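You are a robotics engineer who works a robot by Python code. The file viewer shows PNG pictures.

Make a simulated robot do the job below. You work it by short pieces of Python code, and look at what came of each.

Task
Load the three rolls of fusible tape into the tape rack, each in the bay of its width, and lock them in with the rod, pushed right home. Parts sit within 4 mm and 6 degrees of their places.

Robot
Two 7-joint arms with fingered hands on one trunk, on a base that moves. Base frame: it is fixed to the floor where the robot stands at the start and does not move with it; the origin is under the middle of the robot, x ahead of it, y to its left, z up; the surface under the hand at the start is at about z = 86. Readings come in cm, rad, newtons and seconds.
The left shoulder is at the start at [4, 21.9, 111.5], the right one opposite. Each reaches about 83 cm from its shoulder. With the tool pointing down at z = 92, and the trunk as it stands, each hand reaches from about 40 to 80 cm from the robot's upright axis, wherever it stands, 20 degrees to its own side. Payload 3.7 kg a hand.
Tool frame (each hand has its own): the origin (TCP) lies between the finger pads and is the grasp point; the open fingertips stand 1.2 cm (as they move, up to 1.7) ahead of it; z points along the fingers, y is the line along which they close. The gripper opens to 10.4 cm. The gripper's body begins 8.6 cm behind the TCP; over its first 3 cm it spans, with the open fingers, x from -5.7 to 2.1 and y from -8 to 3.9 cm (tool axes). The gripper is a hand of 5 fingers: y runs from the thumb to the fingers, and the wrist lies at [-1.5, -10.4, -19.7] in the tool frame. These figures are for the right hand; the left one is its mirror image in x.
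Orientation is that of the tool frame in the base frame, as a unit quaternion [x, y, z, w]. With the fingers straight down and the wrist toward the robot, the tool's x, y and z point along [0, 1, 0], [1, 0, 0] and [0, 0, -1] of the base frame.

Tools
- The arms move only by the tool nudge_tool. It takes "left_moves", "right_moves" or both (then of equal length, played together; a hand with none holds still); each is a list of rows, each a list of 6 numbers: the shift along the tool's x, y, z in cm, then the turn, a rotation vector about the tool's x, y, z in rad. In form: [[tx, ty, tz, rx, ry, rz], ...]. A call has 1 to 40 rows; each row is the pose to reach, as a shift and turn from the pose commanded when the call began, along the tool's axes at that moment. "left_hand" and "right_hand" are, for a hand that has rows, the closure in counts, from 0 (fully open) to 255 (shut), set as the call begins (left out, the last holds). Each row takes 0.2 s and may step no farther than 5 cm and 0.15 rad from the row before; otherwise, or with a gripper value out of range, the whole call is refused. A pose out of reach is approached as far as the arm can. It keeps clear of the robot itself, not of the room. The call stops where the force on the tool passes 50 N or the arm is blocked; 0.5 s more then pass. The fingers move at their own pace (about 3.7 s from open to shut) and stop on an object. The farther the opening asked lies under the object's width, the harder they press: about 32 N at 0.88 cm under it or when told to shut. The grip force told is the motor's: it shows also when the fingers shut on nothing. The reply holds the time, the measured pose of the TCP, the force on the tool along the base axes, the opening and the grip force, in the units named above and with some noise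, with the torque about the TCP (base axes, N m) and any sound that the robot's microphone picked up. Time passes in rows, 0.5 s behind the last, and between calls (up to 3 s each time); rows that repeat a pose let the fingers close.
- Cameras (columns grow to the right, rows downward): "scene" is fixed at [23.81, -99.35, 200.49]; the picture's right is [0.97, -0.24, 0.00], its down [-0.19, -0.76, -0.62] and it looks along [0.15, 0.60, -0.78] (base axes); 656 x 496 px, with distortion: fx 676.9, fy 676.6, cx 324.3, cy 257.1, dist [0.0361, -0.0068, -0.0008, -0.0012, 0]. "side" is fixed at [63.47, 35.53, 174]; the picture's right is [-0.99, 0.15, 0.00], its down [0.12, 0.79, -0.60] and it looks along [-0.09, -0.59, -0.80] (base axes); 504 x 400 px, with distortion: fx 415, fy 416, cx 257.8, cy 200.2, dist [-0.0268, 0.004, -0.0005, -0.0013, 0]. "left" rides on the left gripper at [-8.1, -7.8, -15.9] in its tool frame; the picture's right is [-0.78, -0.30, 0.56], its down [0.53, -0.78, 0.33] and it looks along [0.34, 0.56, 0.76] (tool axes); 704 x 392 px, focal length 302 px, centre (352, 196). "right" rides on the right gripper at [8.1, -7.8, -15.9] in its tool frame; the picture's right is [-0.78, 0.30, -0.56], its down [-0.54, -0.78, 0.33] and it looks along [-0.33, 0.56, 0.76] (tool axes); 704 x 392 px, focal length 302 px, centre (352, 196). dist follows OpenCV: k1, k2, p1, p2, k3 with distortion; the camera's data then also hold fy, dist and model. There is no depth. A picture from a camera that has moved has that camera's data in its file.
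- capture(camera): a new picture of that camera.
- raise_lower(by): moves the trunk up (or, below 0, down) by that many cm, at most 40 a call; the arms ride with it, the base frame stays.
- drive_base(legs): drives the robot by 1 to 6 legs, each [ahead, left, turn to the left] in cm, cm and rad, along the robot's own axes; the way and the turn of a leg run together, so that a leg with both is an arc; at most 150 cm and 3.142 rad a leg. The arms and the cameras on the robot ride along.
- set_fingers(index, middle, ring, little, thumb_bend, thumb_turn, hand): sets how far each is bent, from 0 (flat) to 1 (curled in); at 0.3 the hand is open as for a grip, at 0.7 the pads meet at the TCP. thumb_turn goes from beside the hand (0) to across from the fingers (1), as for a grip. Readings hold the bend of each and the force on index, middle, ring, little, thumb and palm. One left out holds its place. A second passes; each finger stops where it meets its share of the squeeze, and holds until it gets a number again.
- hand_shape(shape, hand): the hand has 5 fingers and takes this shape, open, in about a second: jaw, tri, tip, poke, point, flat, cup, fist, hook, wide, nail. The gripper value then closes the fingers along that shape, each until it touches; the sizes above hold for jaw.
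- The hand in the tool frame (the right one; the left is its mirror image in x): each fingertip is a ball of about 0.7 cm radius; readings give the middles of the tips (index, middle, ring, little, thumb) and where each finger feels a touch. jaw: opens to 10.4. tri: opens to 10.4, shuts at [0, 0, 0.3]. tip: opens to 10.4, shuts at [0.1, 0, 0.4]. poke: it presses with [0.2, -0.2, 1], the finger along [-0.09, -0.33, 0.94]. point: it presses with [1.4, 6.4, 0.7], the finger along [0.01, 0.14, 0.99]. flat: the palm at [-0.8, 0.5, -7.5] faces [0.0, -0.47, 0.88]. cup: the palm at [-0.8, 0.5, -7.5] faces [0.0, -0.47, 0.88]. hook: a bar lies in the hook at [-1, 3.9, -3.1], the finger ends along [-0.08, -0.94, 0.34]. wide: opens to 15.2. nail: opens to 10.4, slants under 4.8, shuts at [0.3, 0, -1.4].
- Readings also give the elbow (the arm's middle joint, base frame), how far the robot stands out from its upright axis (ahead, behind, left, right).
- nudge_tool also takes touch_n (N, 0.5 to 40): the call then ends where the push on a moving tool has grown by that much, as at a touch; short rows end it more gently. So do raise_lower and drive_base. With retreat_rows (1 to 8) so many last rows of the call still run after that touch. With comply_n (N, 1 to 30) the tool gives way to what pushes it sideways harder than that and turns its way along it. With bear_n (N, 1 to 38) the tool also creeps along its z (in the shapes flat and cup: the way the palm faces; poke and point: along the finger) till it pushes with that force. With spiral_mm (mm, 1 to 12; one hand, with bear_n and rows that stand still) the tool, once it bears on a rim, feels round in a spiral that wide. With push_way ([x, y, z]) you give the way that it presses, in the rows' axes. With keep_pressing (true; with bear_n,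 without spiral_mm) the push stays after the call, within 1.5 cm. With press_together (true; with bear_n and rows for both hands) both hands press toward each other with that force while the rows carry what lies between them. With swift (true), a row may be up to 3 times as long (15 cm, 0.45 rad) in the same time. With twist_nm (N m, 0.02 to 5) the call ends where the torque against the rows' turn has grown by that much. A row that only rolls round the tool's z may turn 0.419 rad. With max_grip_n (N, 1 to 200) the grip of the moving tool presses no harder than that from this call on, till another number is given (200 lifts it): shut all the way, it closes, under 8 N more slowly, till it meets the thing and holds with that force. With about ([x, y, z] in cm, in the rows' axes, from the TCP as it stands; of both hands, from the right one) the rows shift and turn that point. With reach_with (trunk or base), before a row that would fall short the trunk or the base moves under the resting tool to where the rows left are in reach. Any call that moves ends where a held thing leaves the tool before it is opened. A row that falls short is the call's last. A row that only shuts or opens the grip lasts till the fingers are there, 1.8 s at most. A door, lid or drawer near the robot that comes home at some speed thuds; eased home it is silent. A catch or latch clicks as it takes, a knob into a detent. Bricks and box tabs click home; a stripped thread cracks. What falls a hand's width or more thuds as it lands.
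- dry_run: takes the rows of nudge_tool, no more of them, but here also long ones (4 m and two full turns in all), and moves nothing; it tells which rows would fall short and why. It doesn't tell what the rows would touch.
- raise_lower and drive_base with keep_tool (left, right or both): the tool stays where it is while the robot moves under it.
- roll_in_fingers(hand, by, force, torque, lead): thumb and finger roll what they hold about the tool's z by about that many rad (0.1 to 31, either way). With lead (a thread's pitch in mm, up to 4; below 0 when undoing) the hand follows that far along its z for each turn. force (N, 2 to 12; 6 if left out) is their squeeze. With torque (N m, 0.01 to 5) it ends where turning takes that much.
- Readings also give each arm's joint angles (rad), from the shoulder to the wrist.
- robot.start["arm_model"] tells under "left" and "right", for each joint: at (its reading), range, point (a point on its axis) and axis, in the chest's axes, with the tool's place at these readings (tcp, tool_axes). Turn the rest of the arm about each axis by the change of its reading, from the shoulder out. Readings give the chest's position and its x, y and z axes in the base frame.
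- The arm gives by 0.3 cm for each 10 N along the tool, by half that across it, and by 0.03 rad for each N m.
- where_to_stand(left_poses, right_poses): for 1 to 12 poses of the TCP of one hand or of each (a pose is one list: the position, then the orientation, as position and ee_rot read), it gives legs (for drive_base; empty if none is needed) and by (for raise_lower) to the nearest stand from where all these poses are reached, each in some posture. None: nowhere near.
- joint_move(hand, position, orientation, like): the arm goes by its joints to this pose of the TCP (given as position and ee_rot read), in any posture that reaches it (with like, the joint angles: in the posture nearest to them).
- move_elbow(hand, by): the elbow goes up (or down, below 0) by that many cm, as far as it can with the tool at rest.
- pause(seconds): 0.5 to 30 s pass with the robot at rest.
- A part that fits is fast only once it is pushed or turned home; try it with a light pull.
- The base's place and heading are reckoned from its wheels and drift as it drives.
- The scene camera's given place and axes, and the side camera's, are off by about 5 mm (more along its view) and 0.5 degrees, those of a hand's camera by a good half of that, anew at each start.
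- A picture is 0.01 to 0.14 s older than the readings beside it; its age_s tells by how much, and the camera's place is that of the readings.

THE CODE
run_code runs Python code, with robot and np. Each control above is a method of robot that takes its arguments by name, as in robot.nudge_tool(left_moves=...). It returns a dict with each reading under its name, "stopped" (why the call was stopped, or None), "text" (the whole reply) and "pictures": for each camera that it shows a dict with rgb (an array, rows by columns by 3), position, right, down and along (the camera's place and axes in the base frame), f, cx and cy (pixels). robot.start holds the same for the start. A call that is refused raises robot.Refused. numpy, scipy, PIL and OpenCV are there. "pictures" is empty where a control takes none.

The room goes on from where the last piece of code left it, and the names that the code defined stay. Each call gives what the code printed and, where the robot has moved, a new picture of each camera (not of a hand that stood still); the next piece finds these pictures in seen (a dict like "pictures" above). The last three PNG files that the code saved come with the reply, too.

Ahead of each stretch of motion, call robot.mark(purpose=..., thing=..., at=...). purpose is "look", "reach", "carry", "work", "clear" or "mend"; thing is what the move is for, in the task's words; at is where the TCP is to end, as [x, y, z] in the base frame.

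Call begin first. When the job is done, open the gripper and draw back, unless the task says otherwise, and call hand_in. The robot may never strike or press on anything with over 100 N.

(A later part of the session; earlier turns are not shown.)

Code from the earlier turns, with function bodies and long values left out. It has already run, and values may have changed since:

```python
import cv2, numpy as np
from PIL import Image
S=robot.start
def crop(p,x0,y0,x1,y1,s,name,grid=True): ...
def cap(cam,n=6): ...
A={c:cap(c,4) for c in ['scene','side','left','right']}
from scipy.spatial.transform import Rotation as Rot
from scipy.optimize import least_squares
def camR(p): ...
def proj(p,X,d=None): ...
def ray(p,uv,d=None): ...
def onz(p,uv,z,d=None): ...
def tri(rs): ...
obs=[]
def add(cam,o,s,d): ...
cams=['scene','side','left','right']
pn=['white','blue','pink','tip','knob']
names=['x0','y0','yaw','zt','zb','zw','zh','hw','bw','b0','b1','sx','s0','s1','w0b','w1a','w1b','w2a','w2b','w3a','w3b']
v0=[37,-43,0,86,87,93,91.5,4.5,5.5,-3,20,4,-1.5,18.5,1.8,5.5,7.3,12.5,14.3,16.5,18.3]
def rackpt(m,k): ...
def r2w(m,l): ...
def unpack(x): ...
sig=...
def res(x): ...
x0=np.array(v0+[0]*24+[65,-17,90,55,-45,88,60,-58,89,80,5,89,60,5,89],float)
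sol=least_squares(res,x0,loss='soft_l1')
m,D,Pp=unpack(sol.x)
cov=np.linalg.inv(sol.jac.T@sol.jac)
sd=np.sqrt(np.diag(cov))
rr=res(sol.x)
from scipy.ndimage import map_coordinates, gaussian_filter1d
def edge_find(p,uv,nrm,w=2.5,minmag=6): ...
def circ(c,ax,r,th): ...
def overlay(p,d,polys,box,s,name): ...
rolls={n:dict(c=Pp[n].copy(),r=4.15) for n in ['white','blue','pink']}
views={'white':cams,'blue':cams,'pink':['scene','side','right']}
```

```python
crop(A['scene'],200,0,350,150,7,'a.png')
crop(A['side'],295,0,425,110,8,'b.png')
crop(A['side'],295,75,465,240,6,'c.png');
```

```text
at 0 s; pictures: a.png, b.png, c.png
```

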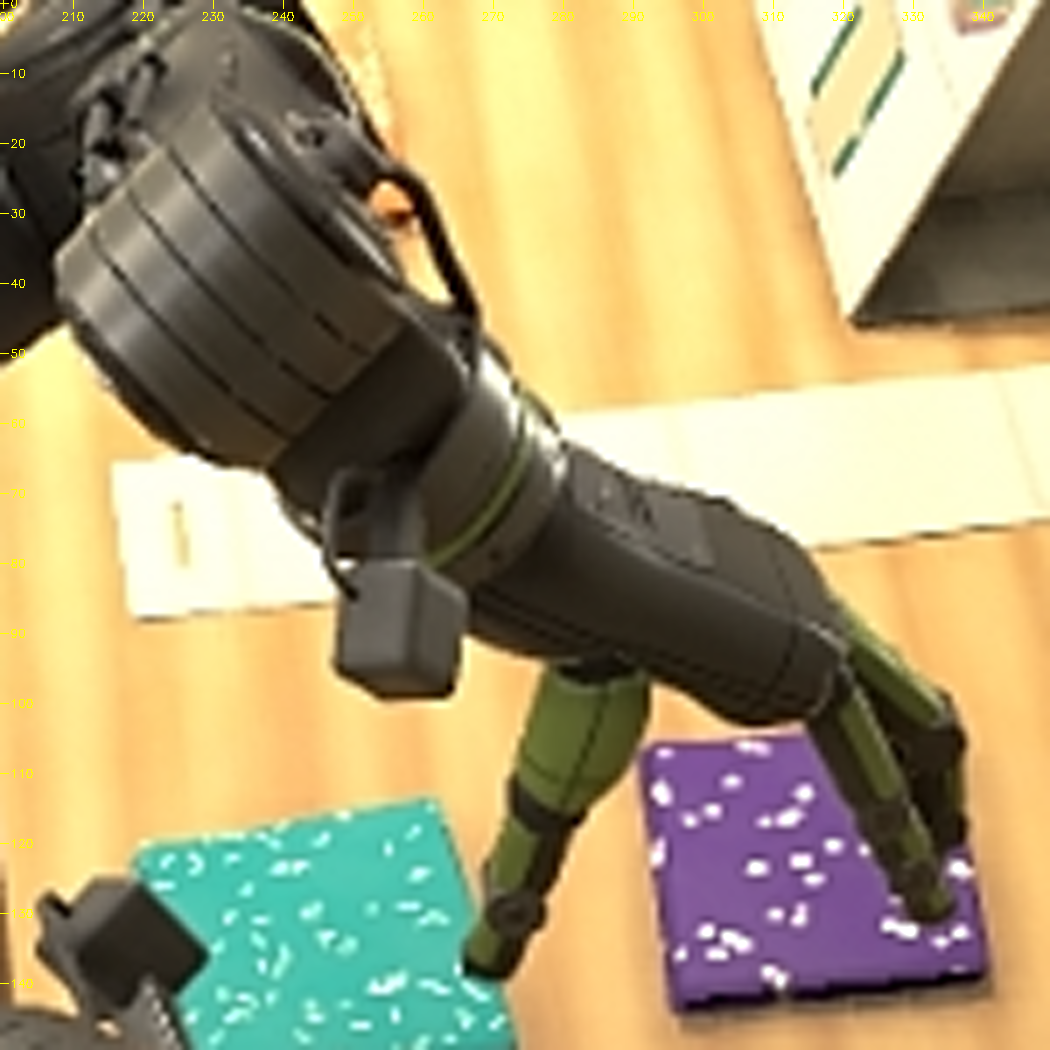

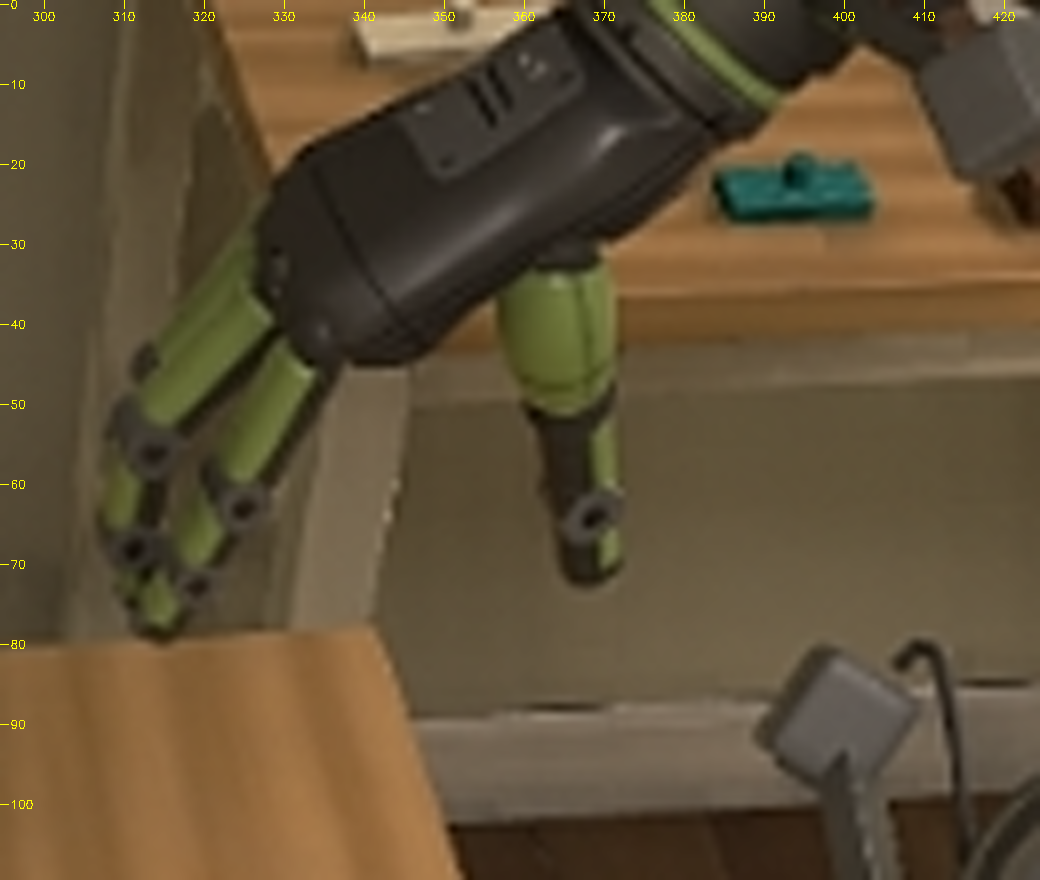

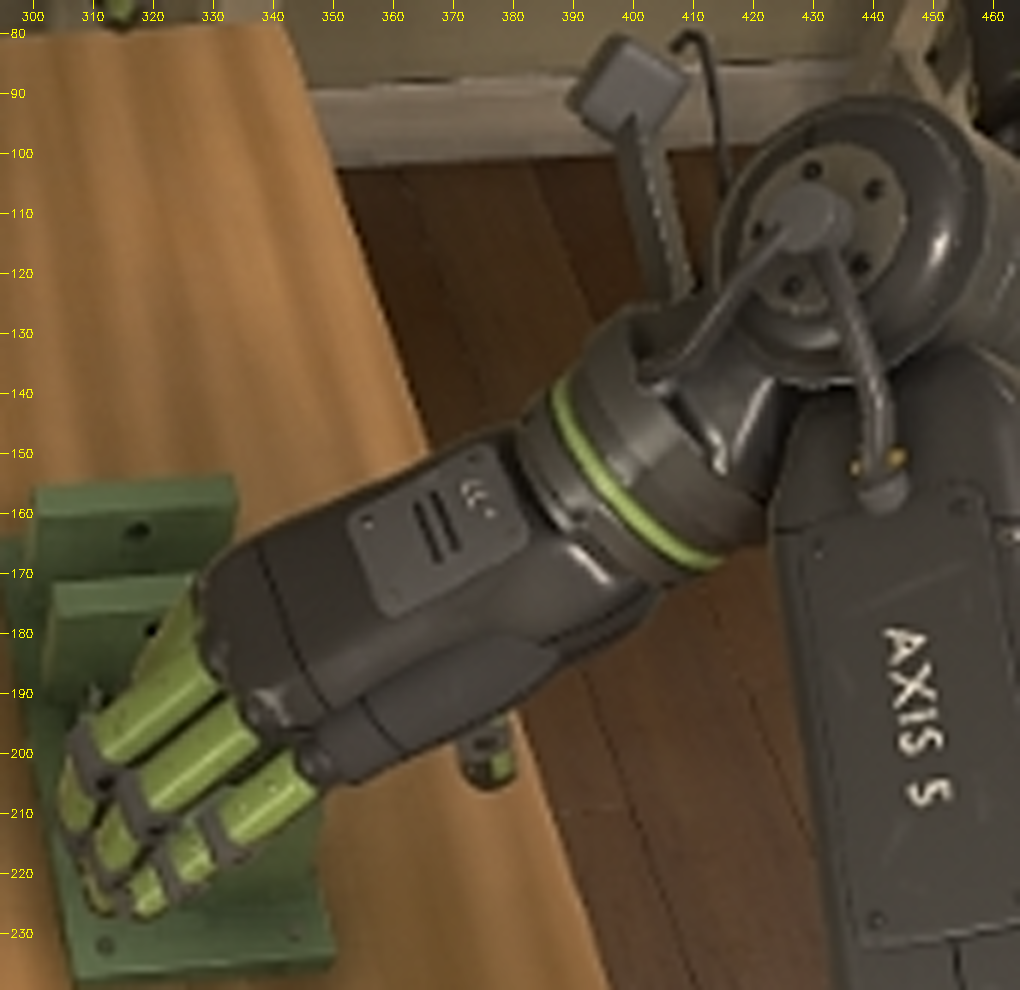

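```python
def pose(st,h): return np.array(st[h+'_position'],float),Rot.from_quat(st[h+'_ee_rot']).as_matrix()
pR,RR=pose(S,'right')
for nm,a,b in [('iPIP',(243,508),(378,168)),('iDIP',(196,585),(318,195)),('tIP',(595,516),(138,815)),('tbase',(560,255),(650,520)),('tMP',(570,415),(340,750)),('ttip',(588,558),(105,900))]:
    X,e=tri([ray(A['side'],np.array((295,0))+np.array(a)/8,D['side']),ray(A['right'],np.array((285,125))+np.array(b)/4,D['right'])])
    print(nm,(X-pR)@RR,np.array(e))
for nm,a,xx in [('mPIP',(155,453),-0.2),('mDIP',(133,550),-0.3),('iMCP',(322,335),1.3),('mMCP',(275,275),-0.8)]:
    c,v=ray(A['side'],np.array((295,0))+np.array(a)/8,D['side']); c=(c-pR)@RR; v=v@RR; print(nm,c+v*(xx-c[0])/v[0])
AM=S['arm_model']
def fk(h,q):
    M=AM[h]; R=np.eye(3); t=np.zeros(3); pts=[]
    for i in range(7):
        p=np.array(M['point'][i]); a=np.array(M['axis'][i]); a=a/np.linalg.norm(a)
        pts.append(R@p+t)
        Ri=Rot.from_rotvec(a*(q[i]-M['at'][i])).as_matrix()
        t=t+R@(p-Ri@p); R=R@Ri
    return R@np.array(M['tcp'])+t, R@np.array(M['tool_axes']).T, np.array(pts)
CH=np.array(S['chest position'])
for h in('left','right'):
    p,R,pts=fk(h,S[h+'_joint angles']); print(p+CH,pts+CH)
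# table edges
for u in [(160,90),(342,80),(137,388),(434,362),(410,290)]: print(onz(A['side'],u,86,D['side']))
for u in [(232,490),(212,240),(457,155),(603,490)]: print(onz(A['scene'],u,86,D['scene']))
for u in [(243,135),(316,124),(290,70),(350,38)]: print('obj',onz(A['scene'],u,86,D['scene']))
```

```text
iPIP [ 1.711  4.442 -3.355] [0.002 0.002]
iDIP [ 1.437  5.319 -0.974] [0.022 0.022]
tIP [ 1.255 -5.204 -1.84 ] [0.073 0.073]
tbase [ 1.339 -2.713 -9.41 ] [0.003 0.003]
tMP [ 0.518 -4.199 -4.477] [0.118 0.118]
ttip [ 0.143 -5.901  0.365] [0.009 0.009]
mPIP [-0.2    6.302 -3.844]
mDIP [-0.3    6.552 -0.911]
iMCP [ 1.3    2.934 -7.781]
mMCP [-0.8    3.601 -8.159]
[ 42.393  -3.598 116.604] [[  4.02   15.    111.44 ]
 [  4.03   21.85  111.43 ]
 [ 12.746  23.236 114.988]
 [ 33.035  24.642 124.11 ]
 [ 33.916  16.206 128.56 ]
 [ 31.909  -2.036 136.296]
 [ 35.227  -2.049 131.911]]
[ 34.688 -34.71  120.86 ] [[  4.02  -15.12  111.5  ]
 [  4.02  -21.98  111.51 ]
 [  3.4   -30.66  115.35 ]
 [  3.389 -50.45  125.609]
 [ 10.308 -46.928 131.219]
 [ 24.195 -36.144 140.559]
 [ 27.52  -36.166 136.182]]
[ 78.641 -79.342  86.   ]
[ 17.568 -75.187  86.   ]
[84.499 12.919 86.   ]
[23.829 17.363 86.   ]
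[22.938  1.248 86.   ]
[ 18.164 -55.926  86.   ]
[22.213 -0.097 86.   ]
[84.3   12.939 86.   ]
[ 79.009 -70.479  86.   ]
obj [34.466 32.503 86.   ]
obj [53.305 32.315 86.   ]
obj [51.46  55.969 86.   ]
obj [71.481 66.732 86.   ]
at 0 s; pictures: none, as the robot has not moved
```

```python
Z=np.array([0,0,1.])
def Rz(a): return Rot.from_rotvec([0,0,a]).as_matrix()
def Rtool(yaw,lean):
    # closing line y at yaw from +x; lean>0: hand leans to the left of that line (index low)
    w=np.array([np.cos(yaw),np.sin(yaw),0]); u=np.cross(Z,w)
    z=-(np.cos(lean)*Z+np.sin(lean)*u); return np.array([np.cross(w,z),w,z]).T
rad=np.radians
LIM={h:np.array(AM[h]['range']) for h in AM}
def ik(h,p,R,q0,ch=None,wq=0.02):
    ch=CH if ch is None else ch
    def f(q):
        pp,RRr,pts=fk(h,q); return np.r_[(pp+ch-p),20*Rot.from_matrix(RRr@R.T).as_rotvec(),wq*(q-q0)]
    q0=np.clip(q0,LIM[h][:,0]+.031,LIM[h][:,1]-.031)
    s=least_squares(f,q0,bounds=(LIM[h][:,0]+.03,LIM[h][:,1]-.03)); return s.x,np.linalg.norm(f(s.x)[:6]),fk(h,s.x)[2]+ch
def rel(p0,R0,p,R): return list(np.r_[R0.T@(p-p0),Rot.from_matrix(R0.T@R).as_rotvec()])
def interp(p0,R0,p1,R1,t): return p0+(p1-p0)*t, R0@Rot.from_rotvec(t*Rot.from_matrix(R0.T@R1).as_rotvec()).as_matrix()
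ry=m['yaw']
keys=[('blue',[55.8,-38.4,87.4],Rtool(rad(0),rad(35))),('blue place',r2w(m,[0,15.4,94]),Rtool(ry,rad(-55))),
('white',[66.7,-10.9,88.5],Rtool(rad(60),rad(48))),('white place',r2w(m,[0,10,93]),Rtool(ry,rad(-42))),
('pink',[59.6,-53.3,87.7],Rtool(rad(0),rad(45))),('pink place',r2w(m,[0,3.6,93]),Rtool(ry,rad(-45))),
('rod',[63,6.9,88.6],Rtool(rad(-94),rad(-45))),('rod in',r2w(m,[0,-19,92.4]),Rtool(ry,rad(-45)))]
q=np.array(S['right_joint angles']); p,R=pR,RR
for nm,p1,R1 in keys:
    p1=np.array(p1)
    for t in np.linspace(0,1,9)[1:]: q,e,pts=ik('right',*interp(p,R,p1,R1,t),q)
    p,R=p1,R1; print(nm,q,round(e,2),'elbow',pts[3],'wrist',pts[5])
r=robot.dry_run(right_moves=[rel(pR,RR,np.array(k[1]),k[2]) for k in keys[:6]]); print(r)
```

```text
blue [-1.032  2.463  0.503  1.74  -2.267  0.97  -1.955] 0.0 elbow [ 26.626 -41.104 123.039] wrist [ 45.358 -28.321 104.417]
blue place [-0.746  1.38   0.52   2.332 -1.594  0.417 -2.237] 0.0 elbow [  1.889 -53.317 106.692] wrist [ 26.163 -37.037 104.081]
white [-1.122  2.536  0.745  1.743 -2.818  0.37  -2.296] 7.81 elbow [ 28.83  -38.908 121.881] wrist [ 46.054 -20.941 106.338]
white place [-0.824  1.302  0.744  2.3   -1.606  0.694 -2.364] 0.0 elbow [ -0.195 -52.925 105.645] wrist [ 25.994 -39.728 106.651]
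pink [-1.122  2.362  0.434  1.383 -2.338  0.766 -2.22 ] 0.0 elbow [ 25.656 -43.656 119.975] wrist [ 49.158 -40.418 102.707]
pink place [-0.605  1.068  0.726  2.121 -1.4    0.978 -2.703] 0.0 elbow [ -2.764 -50.431  99.09 ] wrist [ 25.551 -46.807 105.886]
rod [ 1.351 -0.371 -1.571  0.705 -2.672  1.774 -0.221] 1.69 elbow [ 32.157  -8.614 105.226] wrist [ 47.421  16.209 101.778]
rod in [ 2.937  2.159 -2.252  1.497 -1.497  1.587 -2.972] 4.81 elbow [  1.961 -49.261  95.354] wrist [ 23.204 -65.209 107.823]
{'stopped': None, 'text': 'every row is in reach\nright fingertips at the last pose, as now bent (base frame): [[42.7, -32.1, 93.4], [42.8, -33.2, 92.1], [42.7, -34.7, 91.2], [42.3, -37.1, 91.5], [31.0, -31.8, 93.0]]', 'every row is in reach': '', 'right fingertips at the last pose, as now bent (base frame)': [[42.7, -32.1, 93.4], [42.8, -33.2, 92.1], [42.7, -34.7, 91.2], [42.3, -37.1, 91.5], [31.0, -31.8, 93.0]], 'pictures': {}}
at 0 s; pictures: scene, side
```

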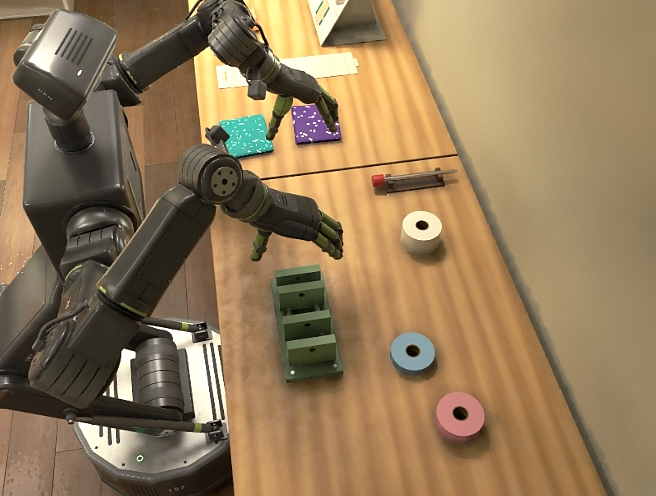

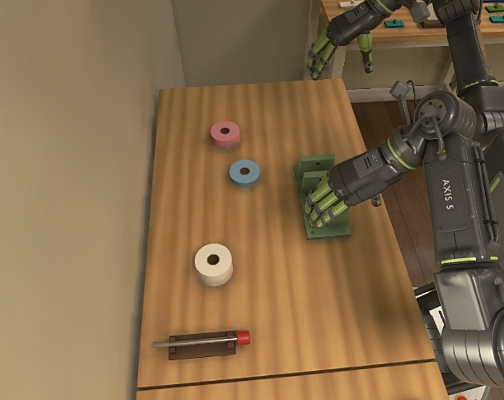

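```python
from scipy.interpolate import CubicSpline, PchipInterpolator
ST=S
def show(r,h='right'):
    print('stopped:',r['stopped'],'t',r.get('t'))
    for k,v in r.items():
        if k in('text','pictures','stopped','t') or k.startswith('left' if h=='right' else 'right'): continue
        if k in('chest axes','stands out'): continue
        print(' ',k,v)
def bez(P,t):
    P=np.array(P,float)
    while len(P)>1: P=P[:-1]*(1-t)+P[1:]*t
    return P[0]
def sm(t): t=np.clip(t,0,1); return t*t*(3-2*t)
def path(p0,R0,ctrl,R1,r0=0,r1=1,vs=3.5,ws=0.12,nmin=2):
    # bezier through control points; the turn runs between fractions r0 and r1; eased timing
    rv=Rot.from_matrix(R0.T@R1).as_rotvec(); ts=np.linspace(0,1,400)
    fr=lambda t:0.5*sm((t-r0)/(r1-r0))+0.5*np.clip((t-r0)/(r1-r0),0,1)
    Ps=np.array([bez([p0]+list(ctrl),t) for t in ts]); F=fr(ts)
    c=np.r_[0,np.cumsum(np.maximum(np.linalg.norm(np.diff(Ps,axis=0),axis=1)/vs,np.diff(F)*np.linalg.norm(rv)/ws)+1e-9)]
    n=nmin
    while True:
        k=np.arange(n)+.5; v=np.minimum(1,np.minimum(k,n-k)/2.5)
        if v.sum()>=c[-1]: break
        n+=1
    tt=np.interp(np.cumsum(v)/v.sum()*c[-1],c,ts)
    return [(bez([p0]+list(ctrl),t),R0@Rot.from_rotvec(rv*fr(t)).as_matrix()) for t in tt]
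def rows_of(p0,R0,L): return [[float(x) for x in rel(p0,R0,p,R)] for p,R in L]
def go(ctrl,R1,h='right',dry=False,kw={},**k):
    global ST
    p0,R0=pose(ST,h); L=path(p0,R0,ctrl,R0 if R1 is None else R1,**k); rows=rows_of(p0,R0,L)
    d=robot.dry_run(**{h+'_moves':rows}); print(len(rows),'rows;',d['text'].split('\n')[0] if d['text'].startswith('every row') else d['text'])
    if dry or not d['text'].startswith('every row'): return L
    ST=robot.nudge_tool(**{h+'_moves':rows},**kw); show(ST,h)
    p,R=pose(ST,h); print('err',p-L[-1][0],np.degrees(Rot.from_matrix(R@L[-1][1].T).as_rotvec()))
    return L
yawb=rad(5); Rb=Rtool(yawb,rad(35)); ub=np.cross(Z,Rb[:,1])
gb=np.r_[rolls['blue']['c'][:2],86+1.6]+1.0*ub
robot.mark(purpose='reach',thing='blue (narrow) roll of fusible tape',at=[float(x) for x in gb])
L=go([gb+[-2,1,16],gb+[0,0,4.5]],Rb,r1=0.9,kw=dict(max_grip_n=14))
```

```text
13 rows; every row is in reach
stopped: None t 3.6
  right_position [55.81, -37.19, 92.07]
  right_ee_rot [0.644, 0.703, -0.203, 0.222]
  right_wrist_force [0.0, 0.4, -0.1]
  right_moment [0.0, -0.02, -0.02]
  right_gripper_width 10.36
  right_finger_force 0.2
  right_shape jaw
  right_bend [0.3, 0.3, 0.3, 0.3, 0.3, 0.97]
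  right_finger forces [0.1, 0.1, 0.1, 0.0, 0.0, 0.1]
  right_fingertips [[0.58, 5.79, 0.37], [-1.12, 5.87, 0.45], [-2.79, 5.87, 0.03], [-4.31, 5.73, -1.92], [-0.02, -5.89, 0.25]]
  right_joint angles [-0.89, 2.433, 0.506, 1.813, -2.201, 0.958, -2.094]
  right_elbow [24.18, -41.99, 125.5]
  right joints allow a turn about the tool's z of [0.873, -0.524]
  trunk travel left (down, up) [-35.2, 11.9]
  robot x, y, heading [-0.04, 0.12, 0.003]
  chest position [0.18, -0.22, 111.54]
err [ 0.054  0.225 -0.03 ] [-0.021 -0.032  0.025]
at 4 s; pictures: scene, right, side
```

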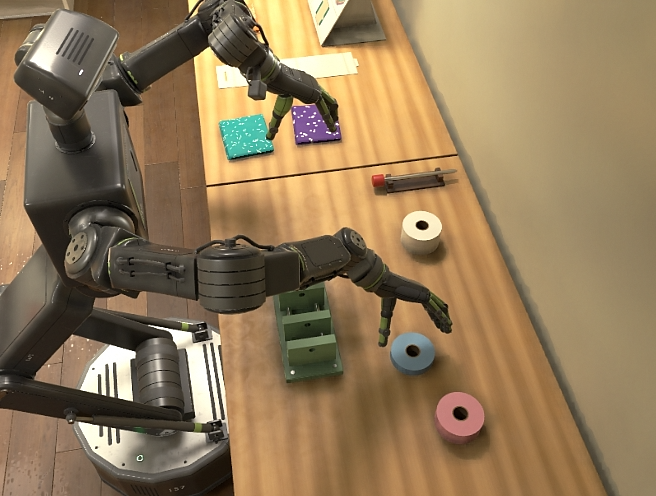

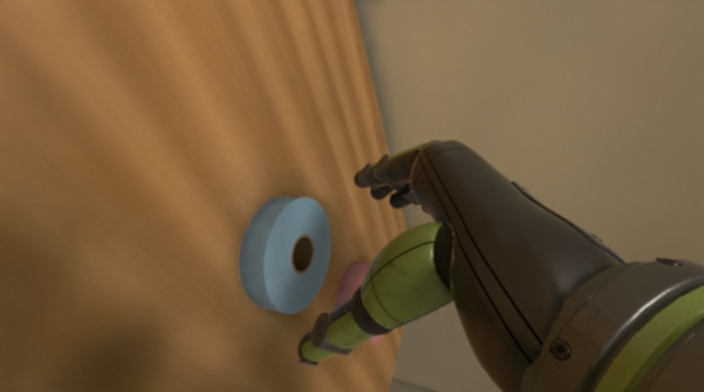

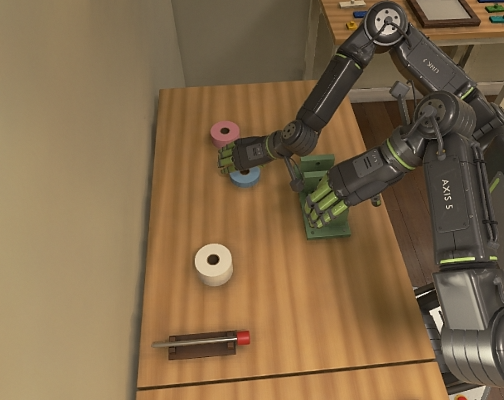

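```python
RR_=4.2
def roll_polys(c,ax,W):
    th=np.linspace(0,2*np.pi,60); ax=np.array(ax,float)
    return [circ(c+ax*W/2,ax,RR_,th),circ(c-ax*W/2,ax,RR_,th),circ(c+ax*W/2,ax,1.25,th),circ(c+ax*W/2,ax,1.5,th)]
def tips(st,h='right'):
    p,R=pose(st,h); return np.array(st[h+'_fingertips'])@R.T+p
def tip_polys(st,pic,h='right'):
    return [circ(t,t-pic['position'],0.7,np.linspace(0,6.3,24)) for t in tips(st,h)]
B={c:cap(c,3) for c in ['scene','side','right']}
hist=[('pre_blue',ST,B)]
cb=np.r_[rolls['blue']['c'][:2],86.95]
overlay(B['right'],D['right'],roll_polys(cb,Z,2.0)+tip_polys(ST,B['right']),(220,150,430,375),4,'a.png')
overlay(B['scene'],D['scene'],roll_polys(cb,Z,2.0)+tip_polys(ST,B['scene']),(360,280,470,385),8,'b.png')
overlay(B['side'],D['side'],roll_polys(cb,Z,2.0)+tip_polys(ST,B['side']),(205,125,310,200),8,'c.png')
for pic,st in((A['right'],S),(B['right'],ST)):
    p,R=pose(st,'right'); print((pic['position']-p)@R, (R.T@camR(pic)).T.ravel())
```

```text
[  8.222  -7.692 -15.868] [-0.777  0.296 -0.555 -0.534 -0.777  0.333 -0.333  0.555  0.762]
[  8.219  -7.745 -15.925] [-0.776  0.297 -0.557 -0.536 -0.776  0.332 -0.334  0.556  0.761]
at 4 s; pictures: a.png, b.png, c.png
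```

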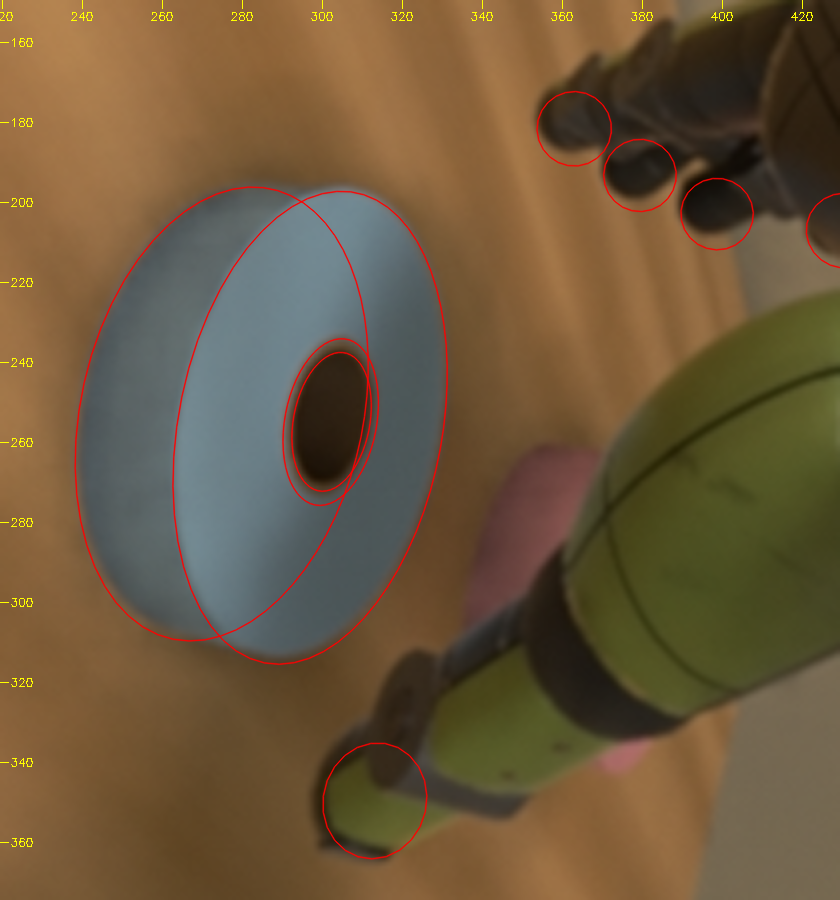

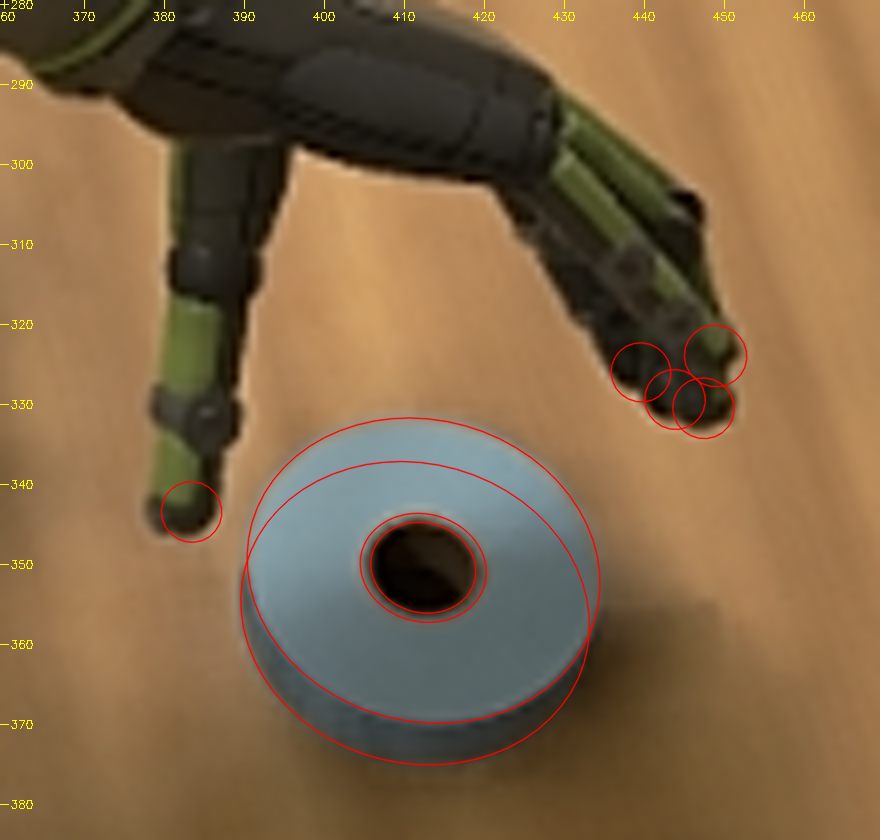

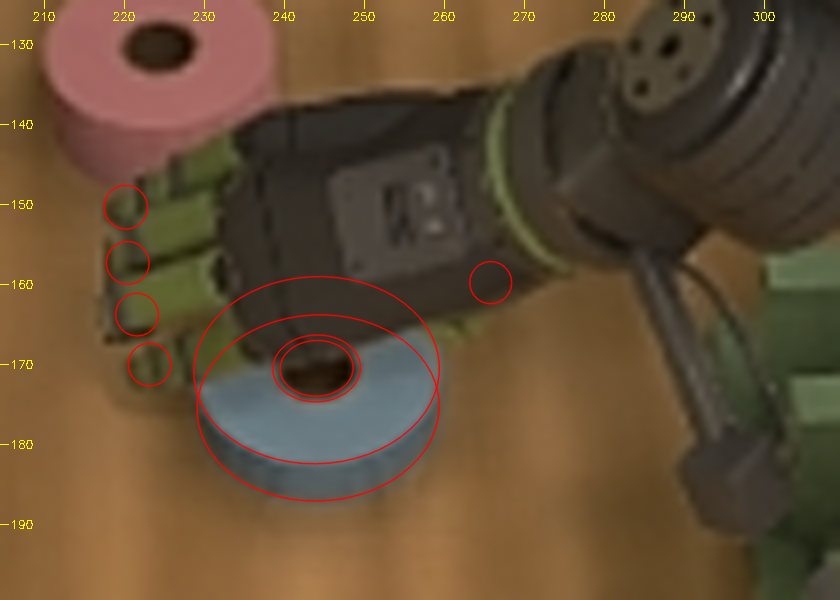

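```python
def line(p1,R1=None,step=1.0,h='right',**kw):
    global ST
    p0,R0=pose(ST,h); R1=R0 if R1 is None else R1
    n=max(1,int(np.ceil(np.linalg.norm(p1-p0)/step)),int(np.ceil(Rot.from_matrix(R0.T@R1).magnitude()/0.08)))
    L=[interp(p0,R0,np.array(p1),R1,(i+1)/n) for i in range(n)]
    ST=robot.nudge_tool(**{h+'_moves':rows_of(p0,R0,L)},**kw); show(ST,h)
    p,R=pose(ST,h); print('err',p-p1,np.degrees(Rot.from_matrix(R@R1.T).as_rotvec()))
gb[2]=87.55
line(gb,Rb,step=0.7,touch_n=2.5)
if ST['stopped'] is None:
    ST=robot.set_fingers(hand='right',index=0.5,middle=0.5,thumb_bend=0.5,ring=0.05,little=0.0); show(ST)
```

```text
stopped: None t 5.8
  right_position [55.69, -37.5, 87.76]
  right_ee_rot [0.644, 0.703, -0.203, 0.222]
  right_wrist_force [0.0, 0.2, 0.7]
  right_moment [0.0, 0.02, 0.0]
  right_gripper_width 10.36
  right_finger_force 0.1
  right_shape jaw
  right_bend [0.3, 0.3, 0.3, 0.3, 0.3, 0.97]
  right_finger forces [0.0, 0.1, 0.1, 0.0, 0.1, 0.1]
  right_fingertips [[0.58, 5.79, 0.37], [-1.12, 5.87, 0.45], [-2.79, 5.87, 0.03], [-4.31, 5.73, -1.92], [-0.02, -5.89, 0.25]]
  right_joint angles [-0.993, 2.438, 0.492, 1.798, -2.316, 0.939, -1.984]
  right_elbow [25.55, -41.53, 123.55]
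  right joints allow a turn about the tool's z of [0.524, -0.524]
  trunk travel left (down, up) [-35.2, 11.9]
  robot x, y, heading [-0.04, 0.12, 0.003]
  chest position [0.2, -0.23, 111.54]
err [-0.066 -0.085  0.21 ] [-0.021 -0.032  0.025]
stopped: None t 7.0
  right_position [55.66, -37.48, 87.8]
  right_ee_rot [0.644, 0.703, -0.205, 0.221]
  right_wrist_force [-0.7, 0.0, 1.3]
  right_mean force [-0.03, 0.1, -0.04]
  right_moment [-0.01, 0.13, 0.03]
  right_gripper_width 8.34
  right_finger_force 8.4
  right_shape fingers
  right_bend [0.33, 0.39, 0.09, 0.25, 0.53, 0.96]
  right_finger forces [0.0, 7.8, 0.0, 0.0, 9.2, 0.0]
  right_fingertips [[0.66, 5.36, 0.37], [-1.21, 4.73, 0.39], [-3.05, 8.66, -1.33], [-4.84, 5.97, -2.14], [0.31, -4.37, 0.31]]
  right_touch [None, [-1.09, 4.39, 0.51], None, None, [0.28, -3.98, 0.43]]
  right_joint angles [-0.993, 2.438, 0.492, 1.798, -2.314, 0.939, -1.986]
  right_elbow [25.55, -41.53, 123.55]
  trunk travel left (down, up) [-35.2, 11.9]
  robot x, y, heading [-0.04, 0.12, 0.003]
  chest position [0.16, -0.22, 111.54]
at 7 s; pictures: scene, right, side
```

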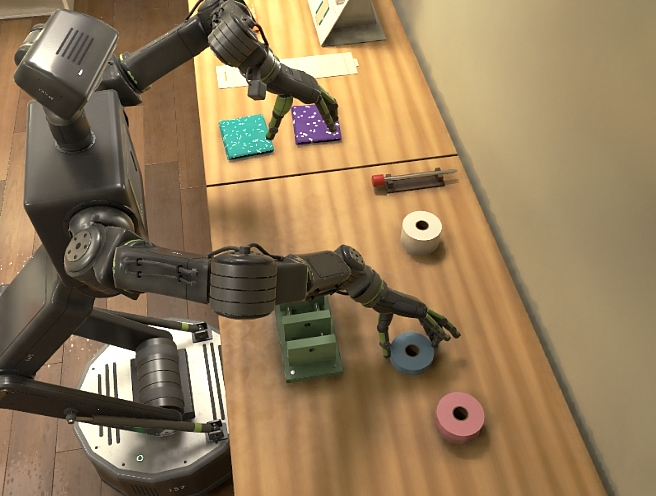

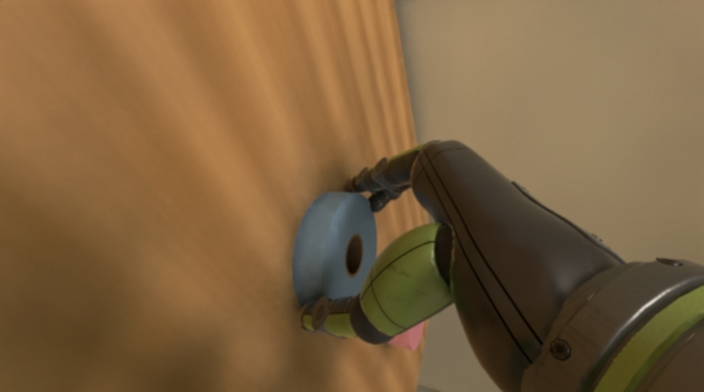

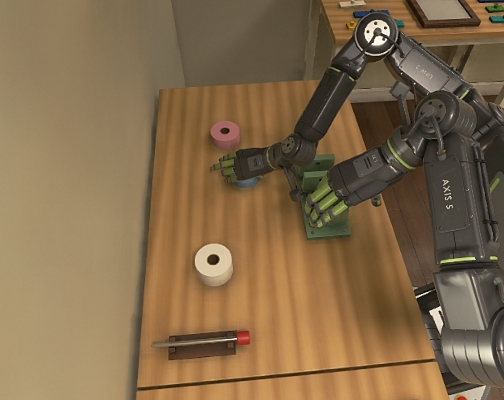

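```python
ST=robot.pause(seconds=0.5); show(ST)
B={c:cap(c,3) for c in ['scene','side','right']}
overlay(B['right'],D['right'],roll_polys(cb,Z,2.0)+tip_polys(ST,B['right']),(270,140,440,350),5,'a.png')
overlay(B['scene'],D['scene'],roll_polys(cb,Z,2.0)+tip_polys(ST,B['scene']),(360,280,470,385),8,'b.png')
overlay(B['side'],D['side'],roll_polys(cb,Z,2.0)+tip_polys(ST,B['side']),(205,125,310,200),8,'c.png')
print(tips(ST))
```

```text
stopped: None t 7.5
  right_position [55.67, -37.45, 87.81]
  right_ee_rot [0.644, 0.703, -0.204, 0.221]
  right_wrist_force [-1.5, 0.3, 2.3]
  right_mean force [-1.14, -0.02, 2.05]
  right_moment [-0.01, 0.09, 0.01]
  right_gripper_width 8.09
  right_finger_force 9.2
  right_shape fingers
  right_bend [0.33, 0.37, 0.05, 0.21, 0.52, 0.96]
  right_finger forces [0.0, 8.1, 0.0, 0.0, 9.8, 0.0]
  right_fingertips [[0.66, 5.36, 0.37], [-1.27, 5.07, 0.51], [-3.21, 9.17, -1.79], [-4.88, 6.29, -2.19], [0.46, -4.21, 0.38]]
  right_touch [None, [-1.09, 4.56, 0.63], None, None, [0.24, -3.64, 0.39]]
  right_joint angles [-0.993, 2.44, 0.492, 1.796, -2.311, 0.937, -1.988]
  right_elbow [25.65, -41.78, 123.81]
  trunk travel left (down, up) [-35.2, 11.9]
  robot x, y, heading [-0.04, 0.12, 0.003]
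  chest position [0.15, -0.2, 111.54]
[[ 60.98  -36.658  87.117]
 [ 60.837 -38.338  88.11 ]
 [ 64.952 -38.25   91.098]
 [ 62.184 -39.633  92.39 ]
 [ 51.461 -37.657  87.244]]
at 7 s; pictures: scene, side, a.png, b.png, c.png
```

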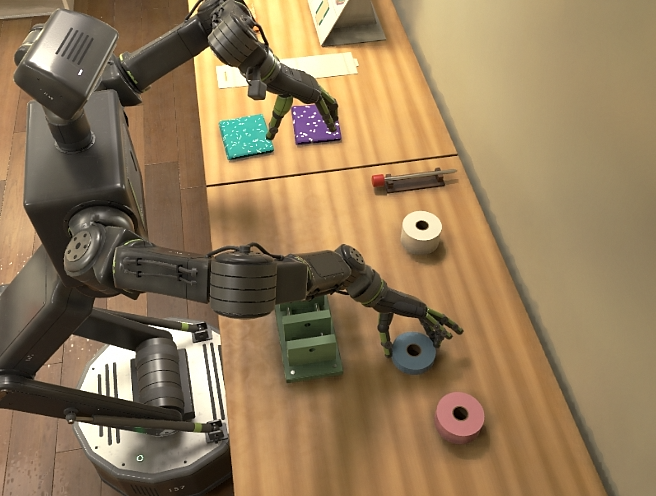

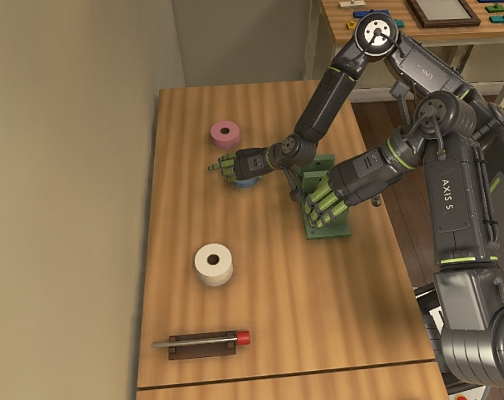

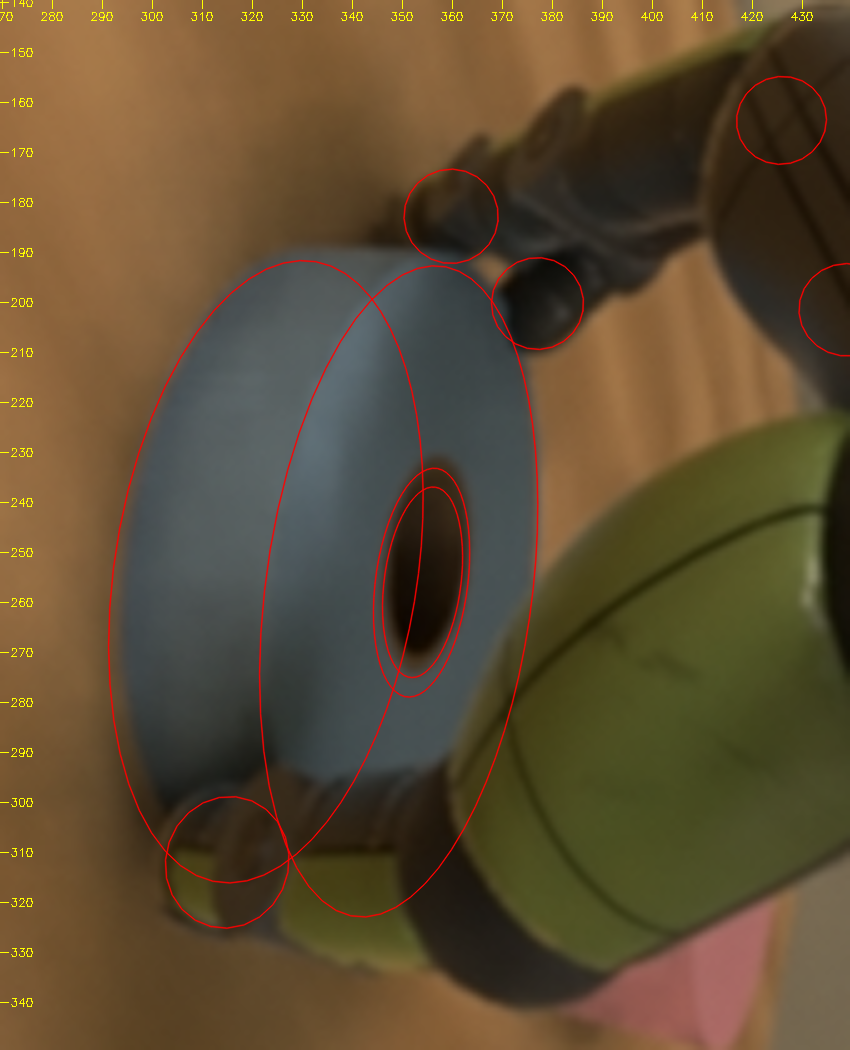

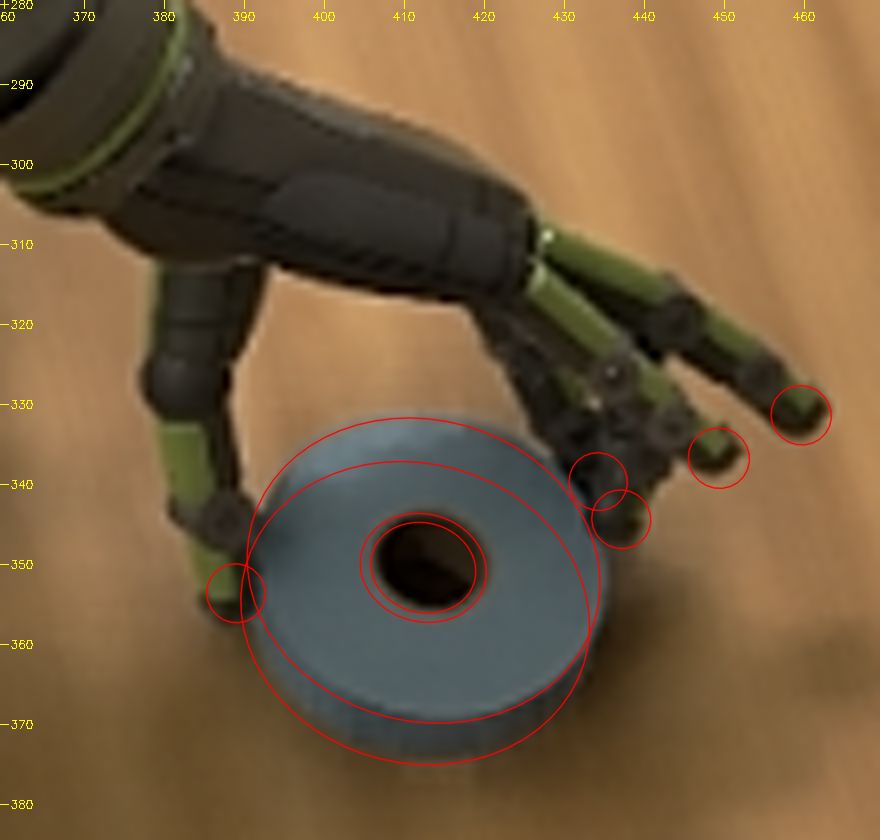

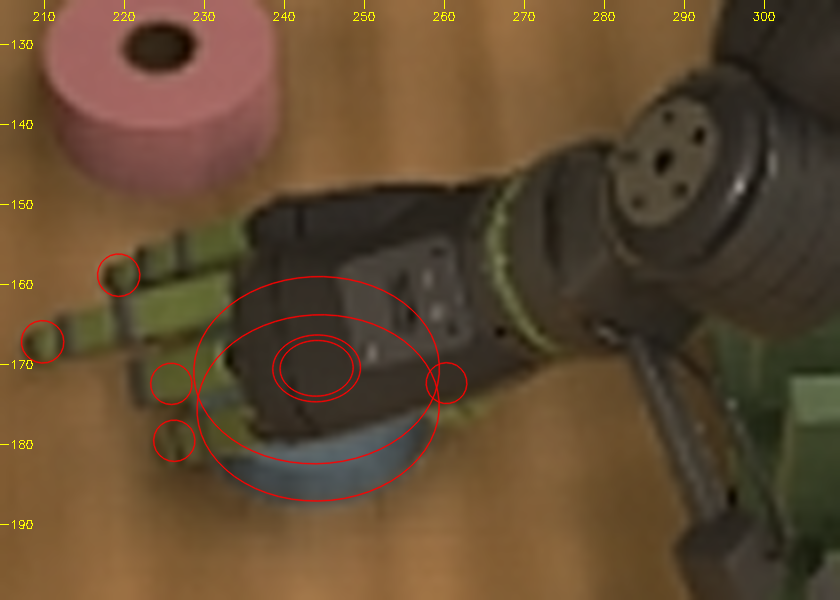

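```python
ST=robot.set_fingers(hand='right',index=0.55,little=0.0); show(ST); print(tips(ST))
B={c:cap(c,3) for c in ['scene','side','right']}
overlay(B['right'],D['right'],roll_polys(cb,Z,2.0)+tip_polys(ST,B['right']),(270,140,440,350),5,'a.png')
overlay(B['scene'],D['scene'],roll_polys(cb,Z,2.0)+tip_polys(ST,B['scene']),(360,280,470,385),8,'b.png');
```

```text
stopped: None t 8.6
  right_position [55.64, -37.53, 88.03]
  right_ee_rot [0.644, 0.703, -0.205, 0.222]
  right_wrist_force [-1.3, -0.9, 3.4]
  right_mean force [-0.12, -0.41, 2.34]
  right_moment [-0.02, 0.05, 0.03]
  right_gripper_width 7.63
  right_finger_force 10.8
  right_shape fingers
  right_bend [0.35, 0.37, 0.05, 0.22, 0.5, 0.96]
  right_finger forces [3.3, 7.4, 0.0, 0.1, 12.1, 0.0]
  right_fingertips [[0.8, 5.03, 0.49], [-1.27, 5.07, 0.51], [-3.21, 9.17, -1.79], [-4.77, 6.19, -2.16], [0.42, -4.17, 0.38]]
  right_touch [[0.59, 4.24, -0.13], [-1.14, 4.59, 0.75], None, None, [0.33, -3.57, 0.53]]
  right_joint angles [-0.993, 2.44, 0.492, 1.796, -2.311, 0.937, -1.988]
  right_elbow [25.65, -41.78, 123.81]
  trunk travel left (down, up) [-35.2, 11.9]
  robot x, y, heading [-0.04, 0.12, 0.003]
  chest position [0.25, -0.09, 111.42]
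[[ 60.617 -36.724  87.157]
 [ 60.807 -38.417  88.333]
 [ 64.921 -38.321  91.321]
 [ 62.047 -39.637  92.529]
 [ 51.474 -37.768  87.487]]
at 9 s; pictures: scene, right, side, a.png, b.png
```

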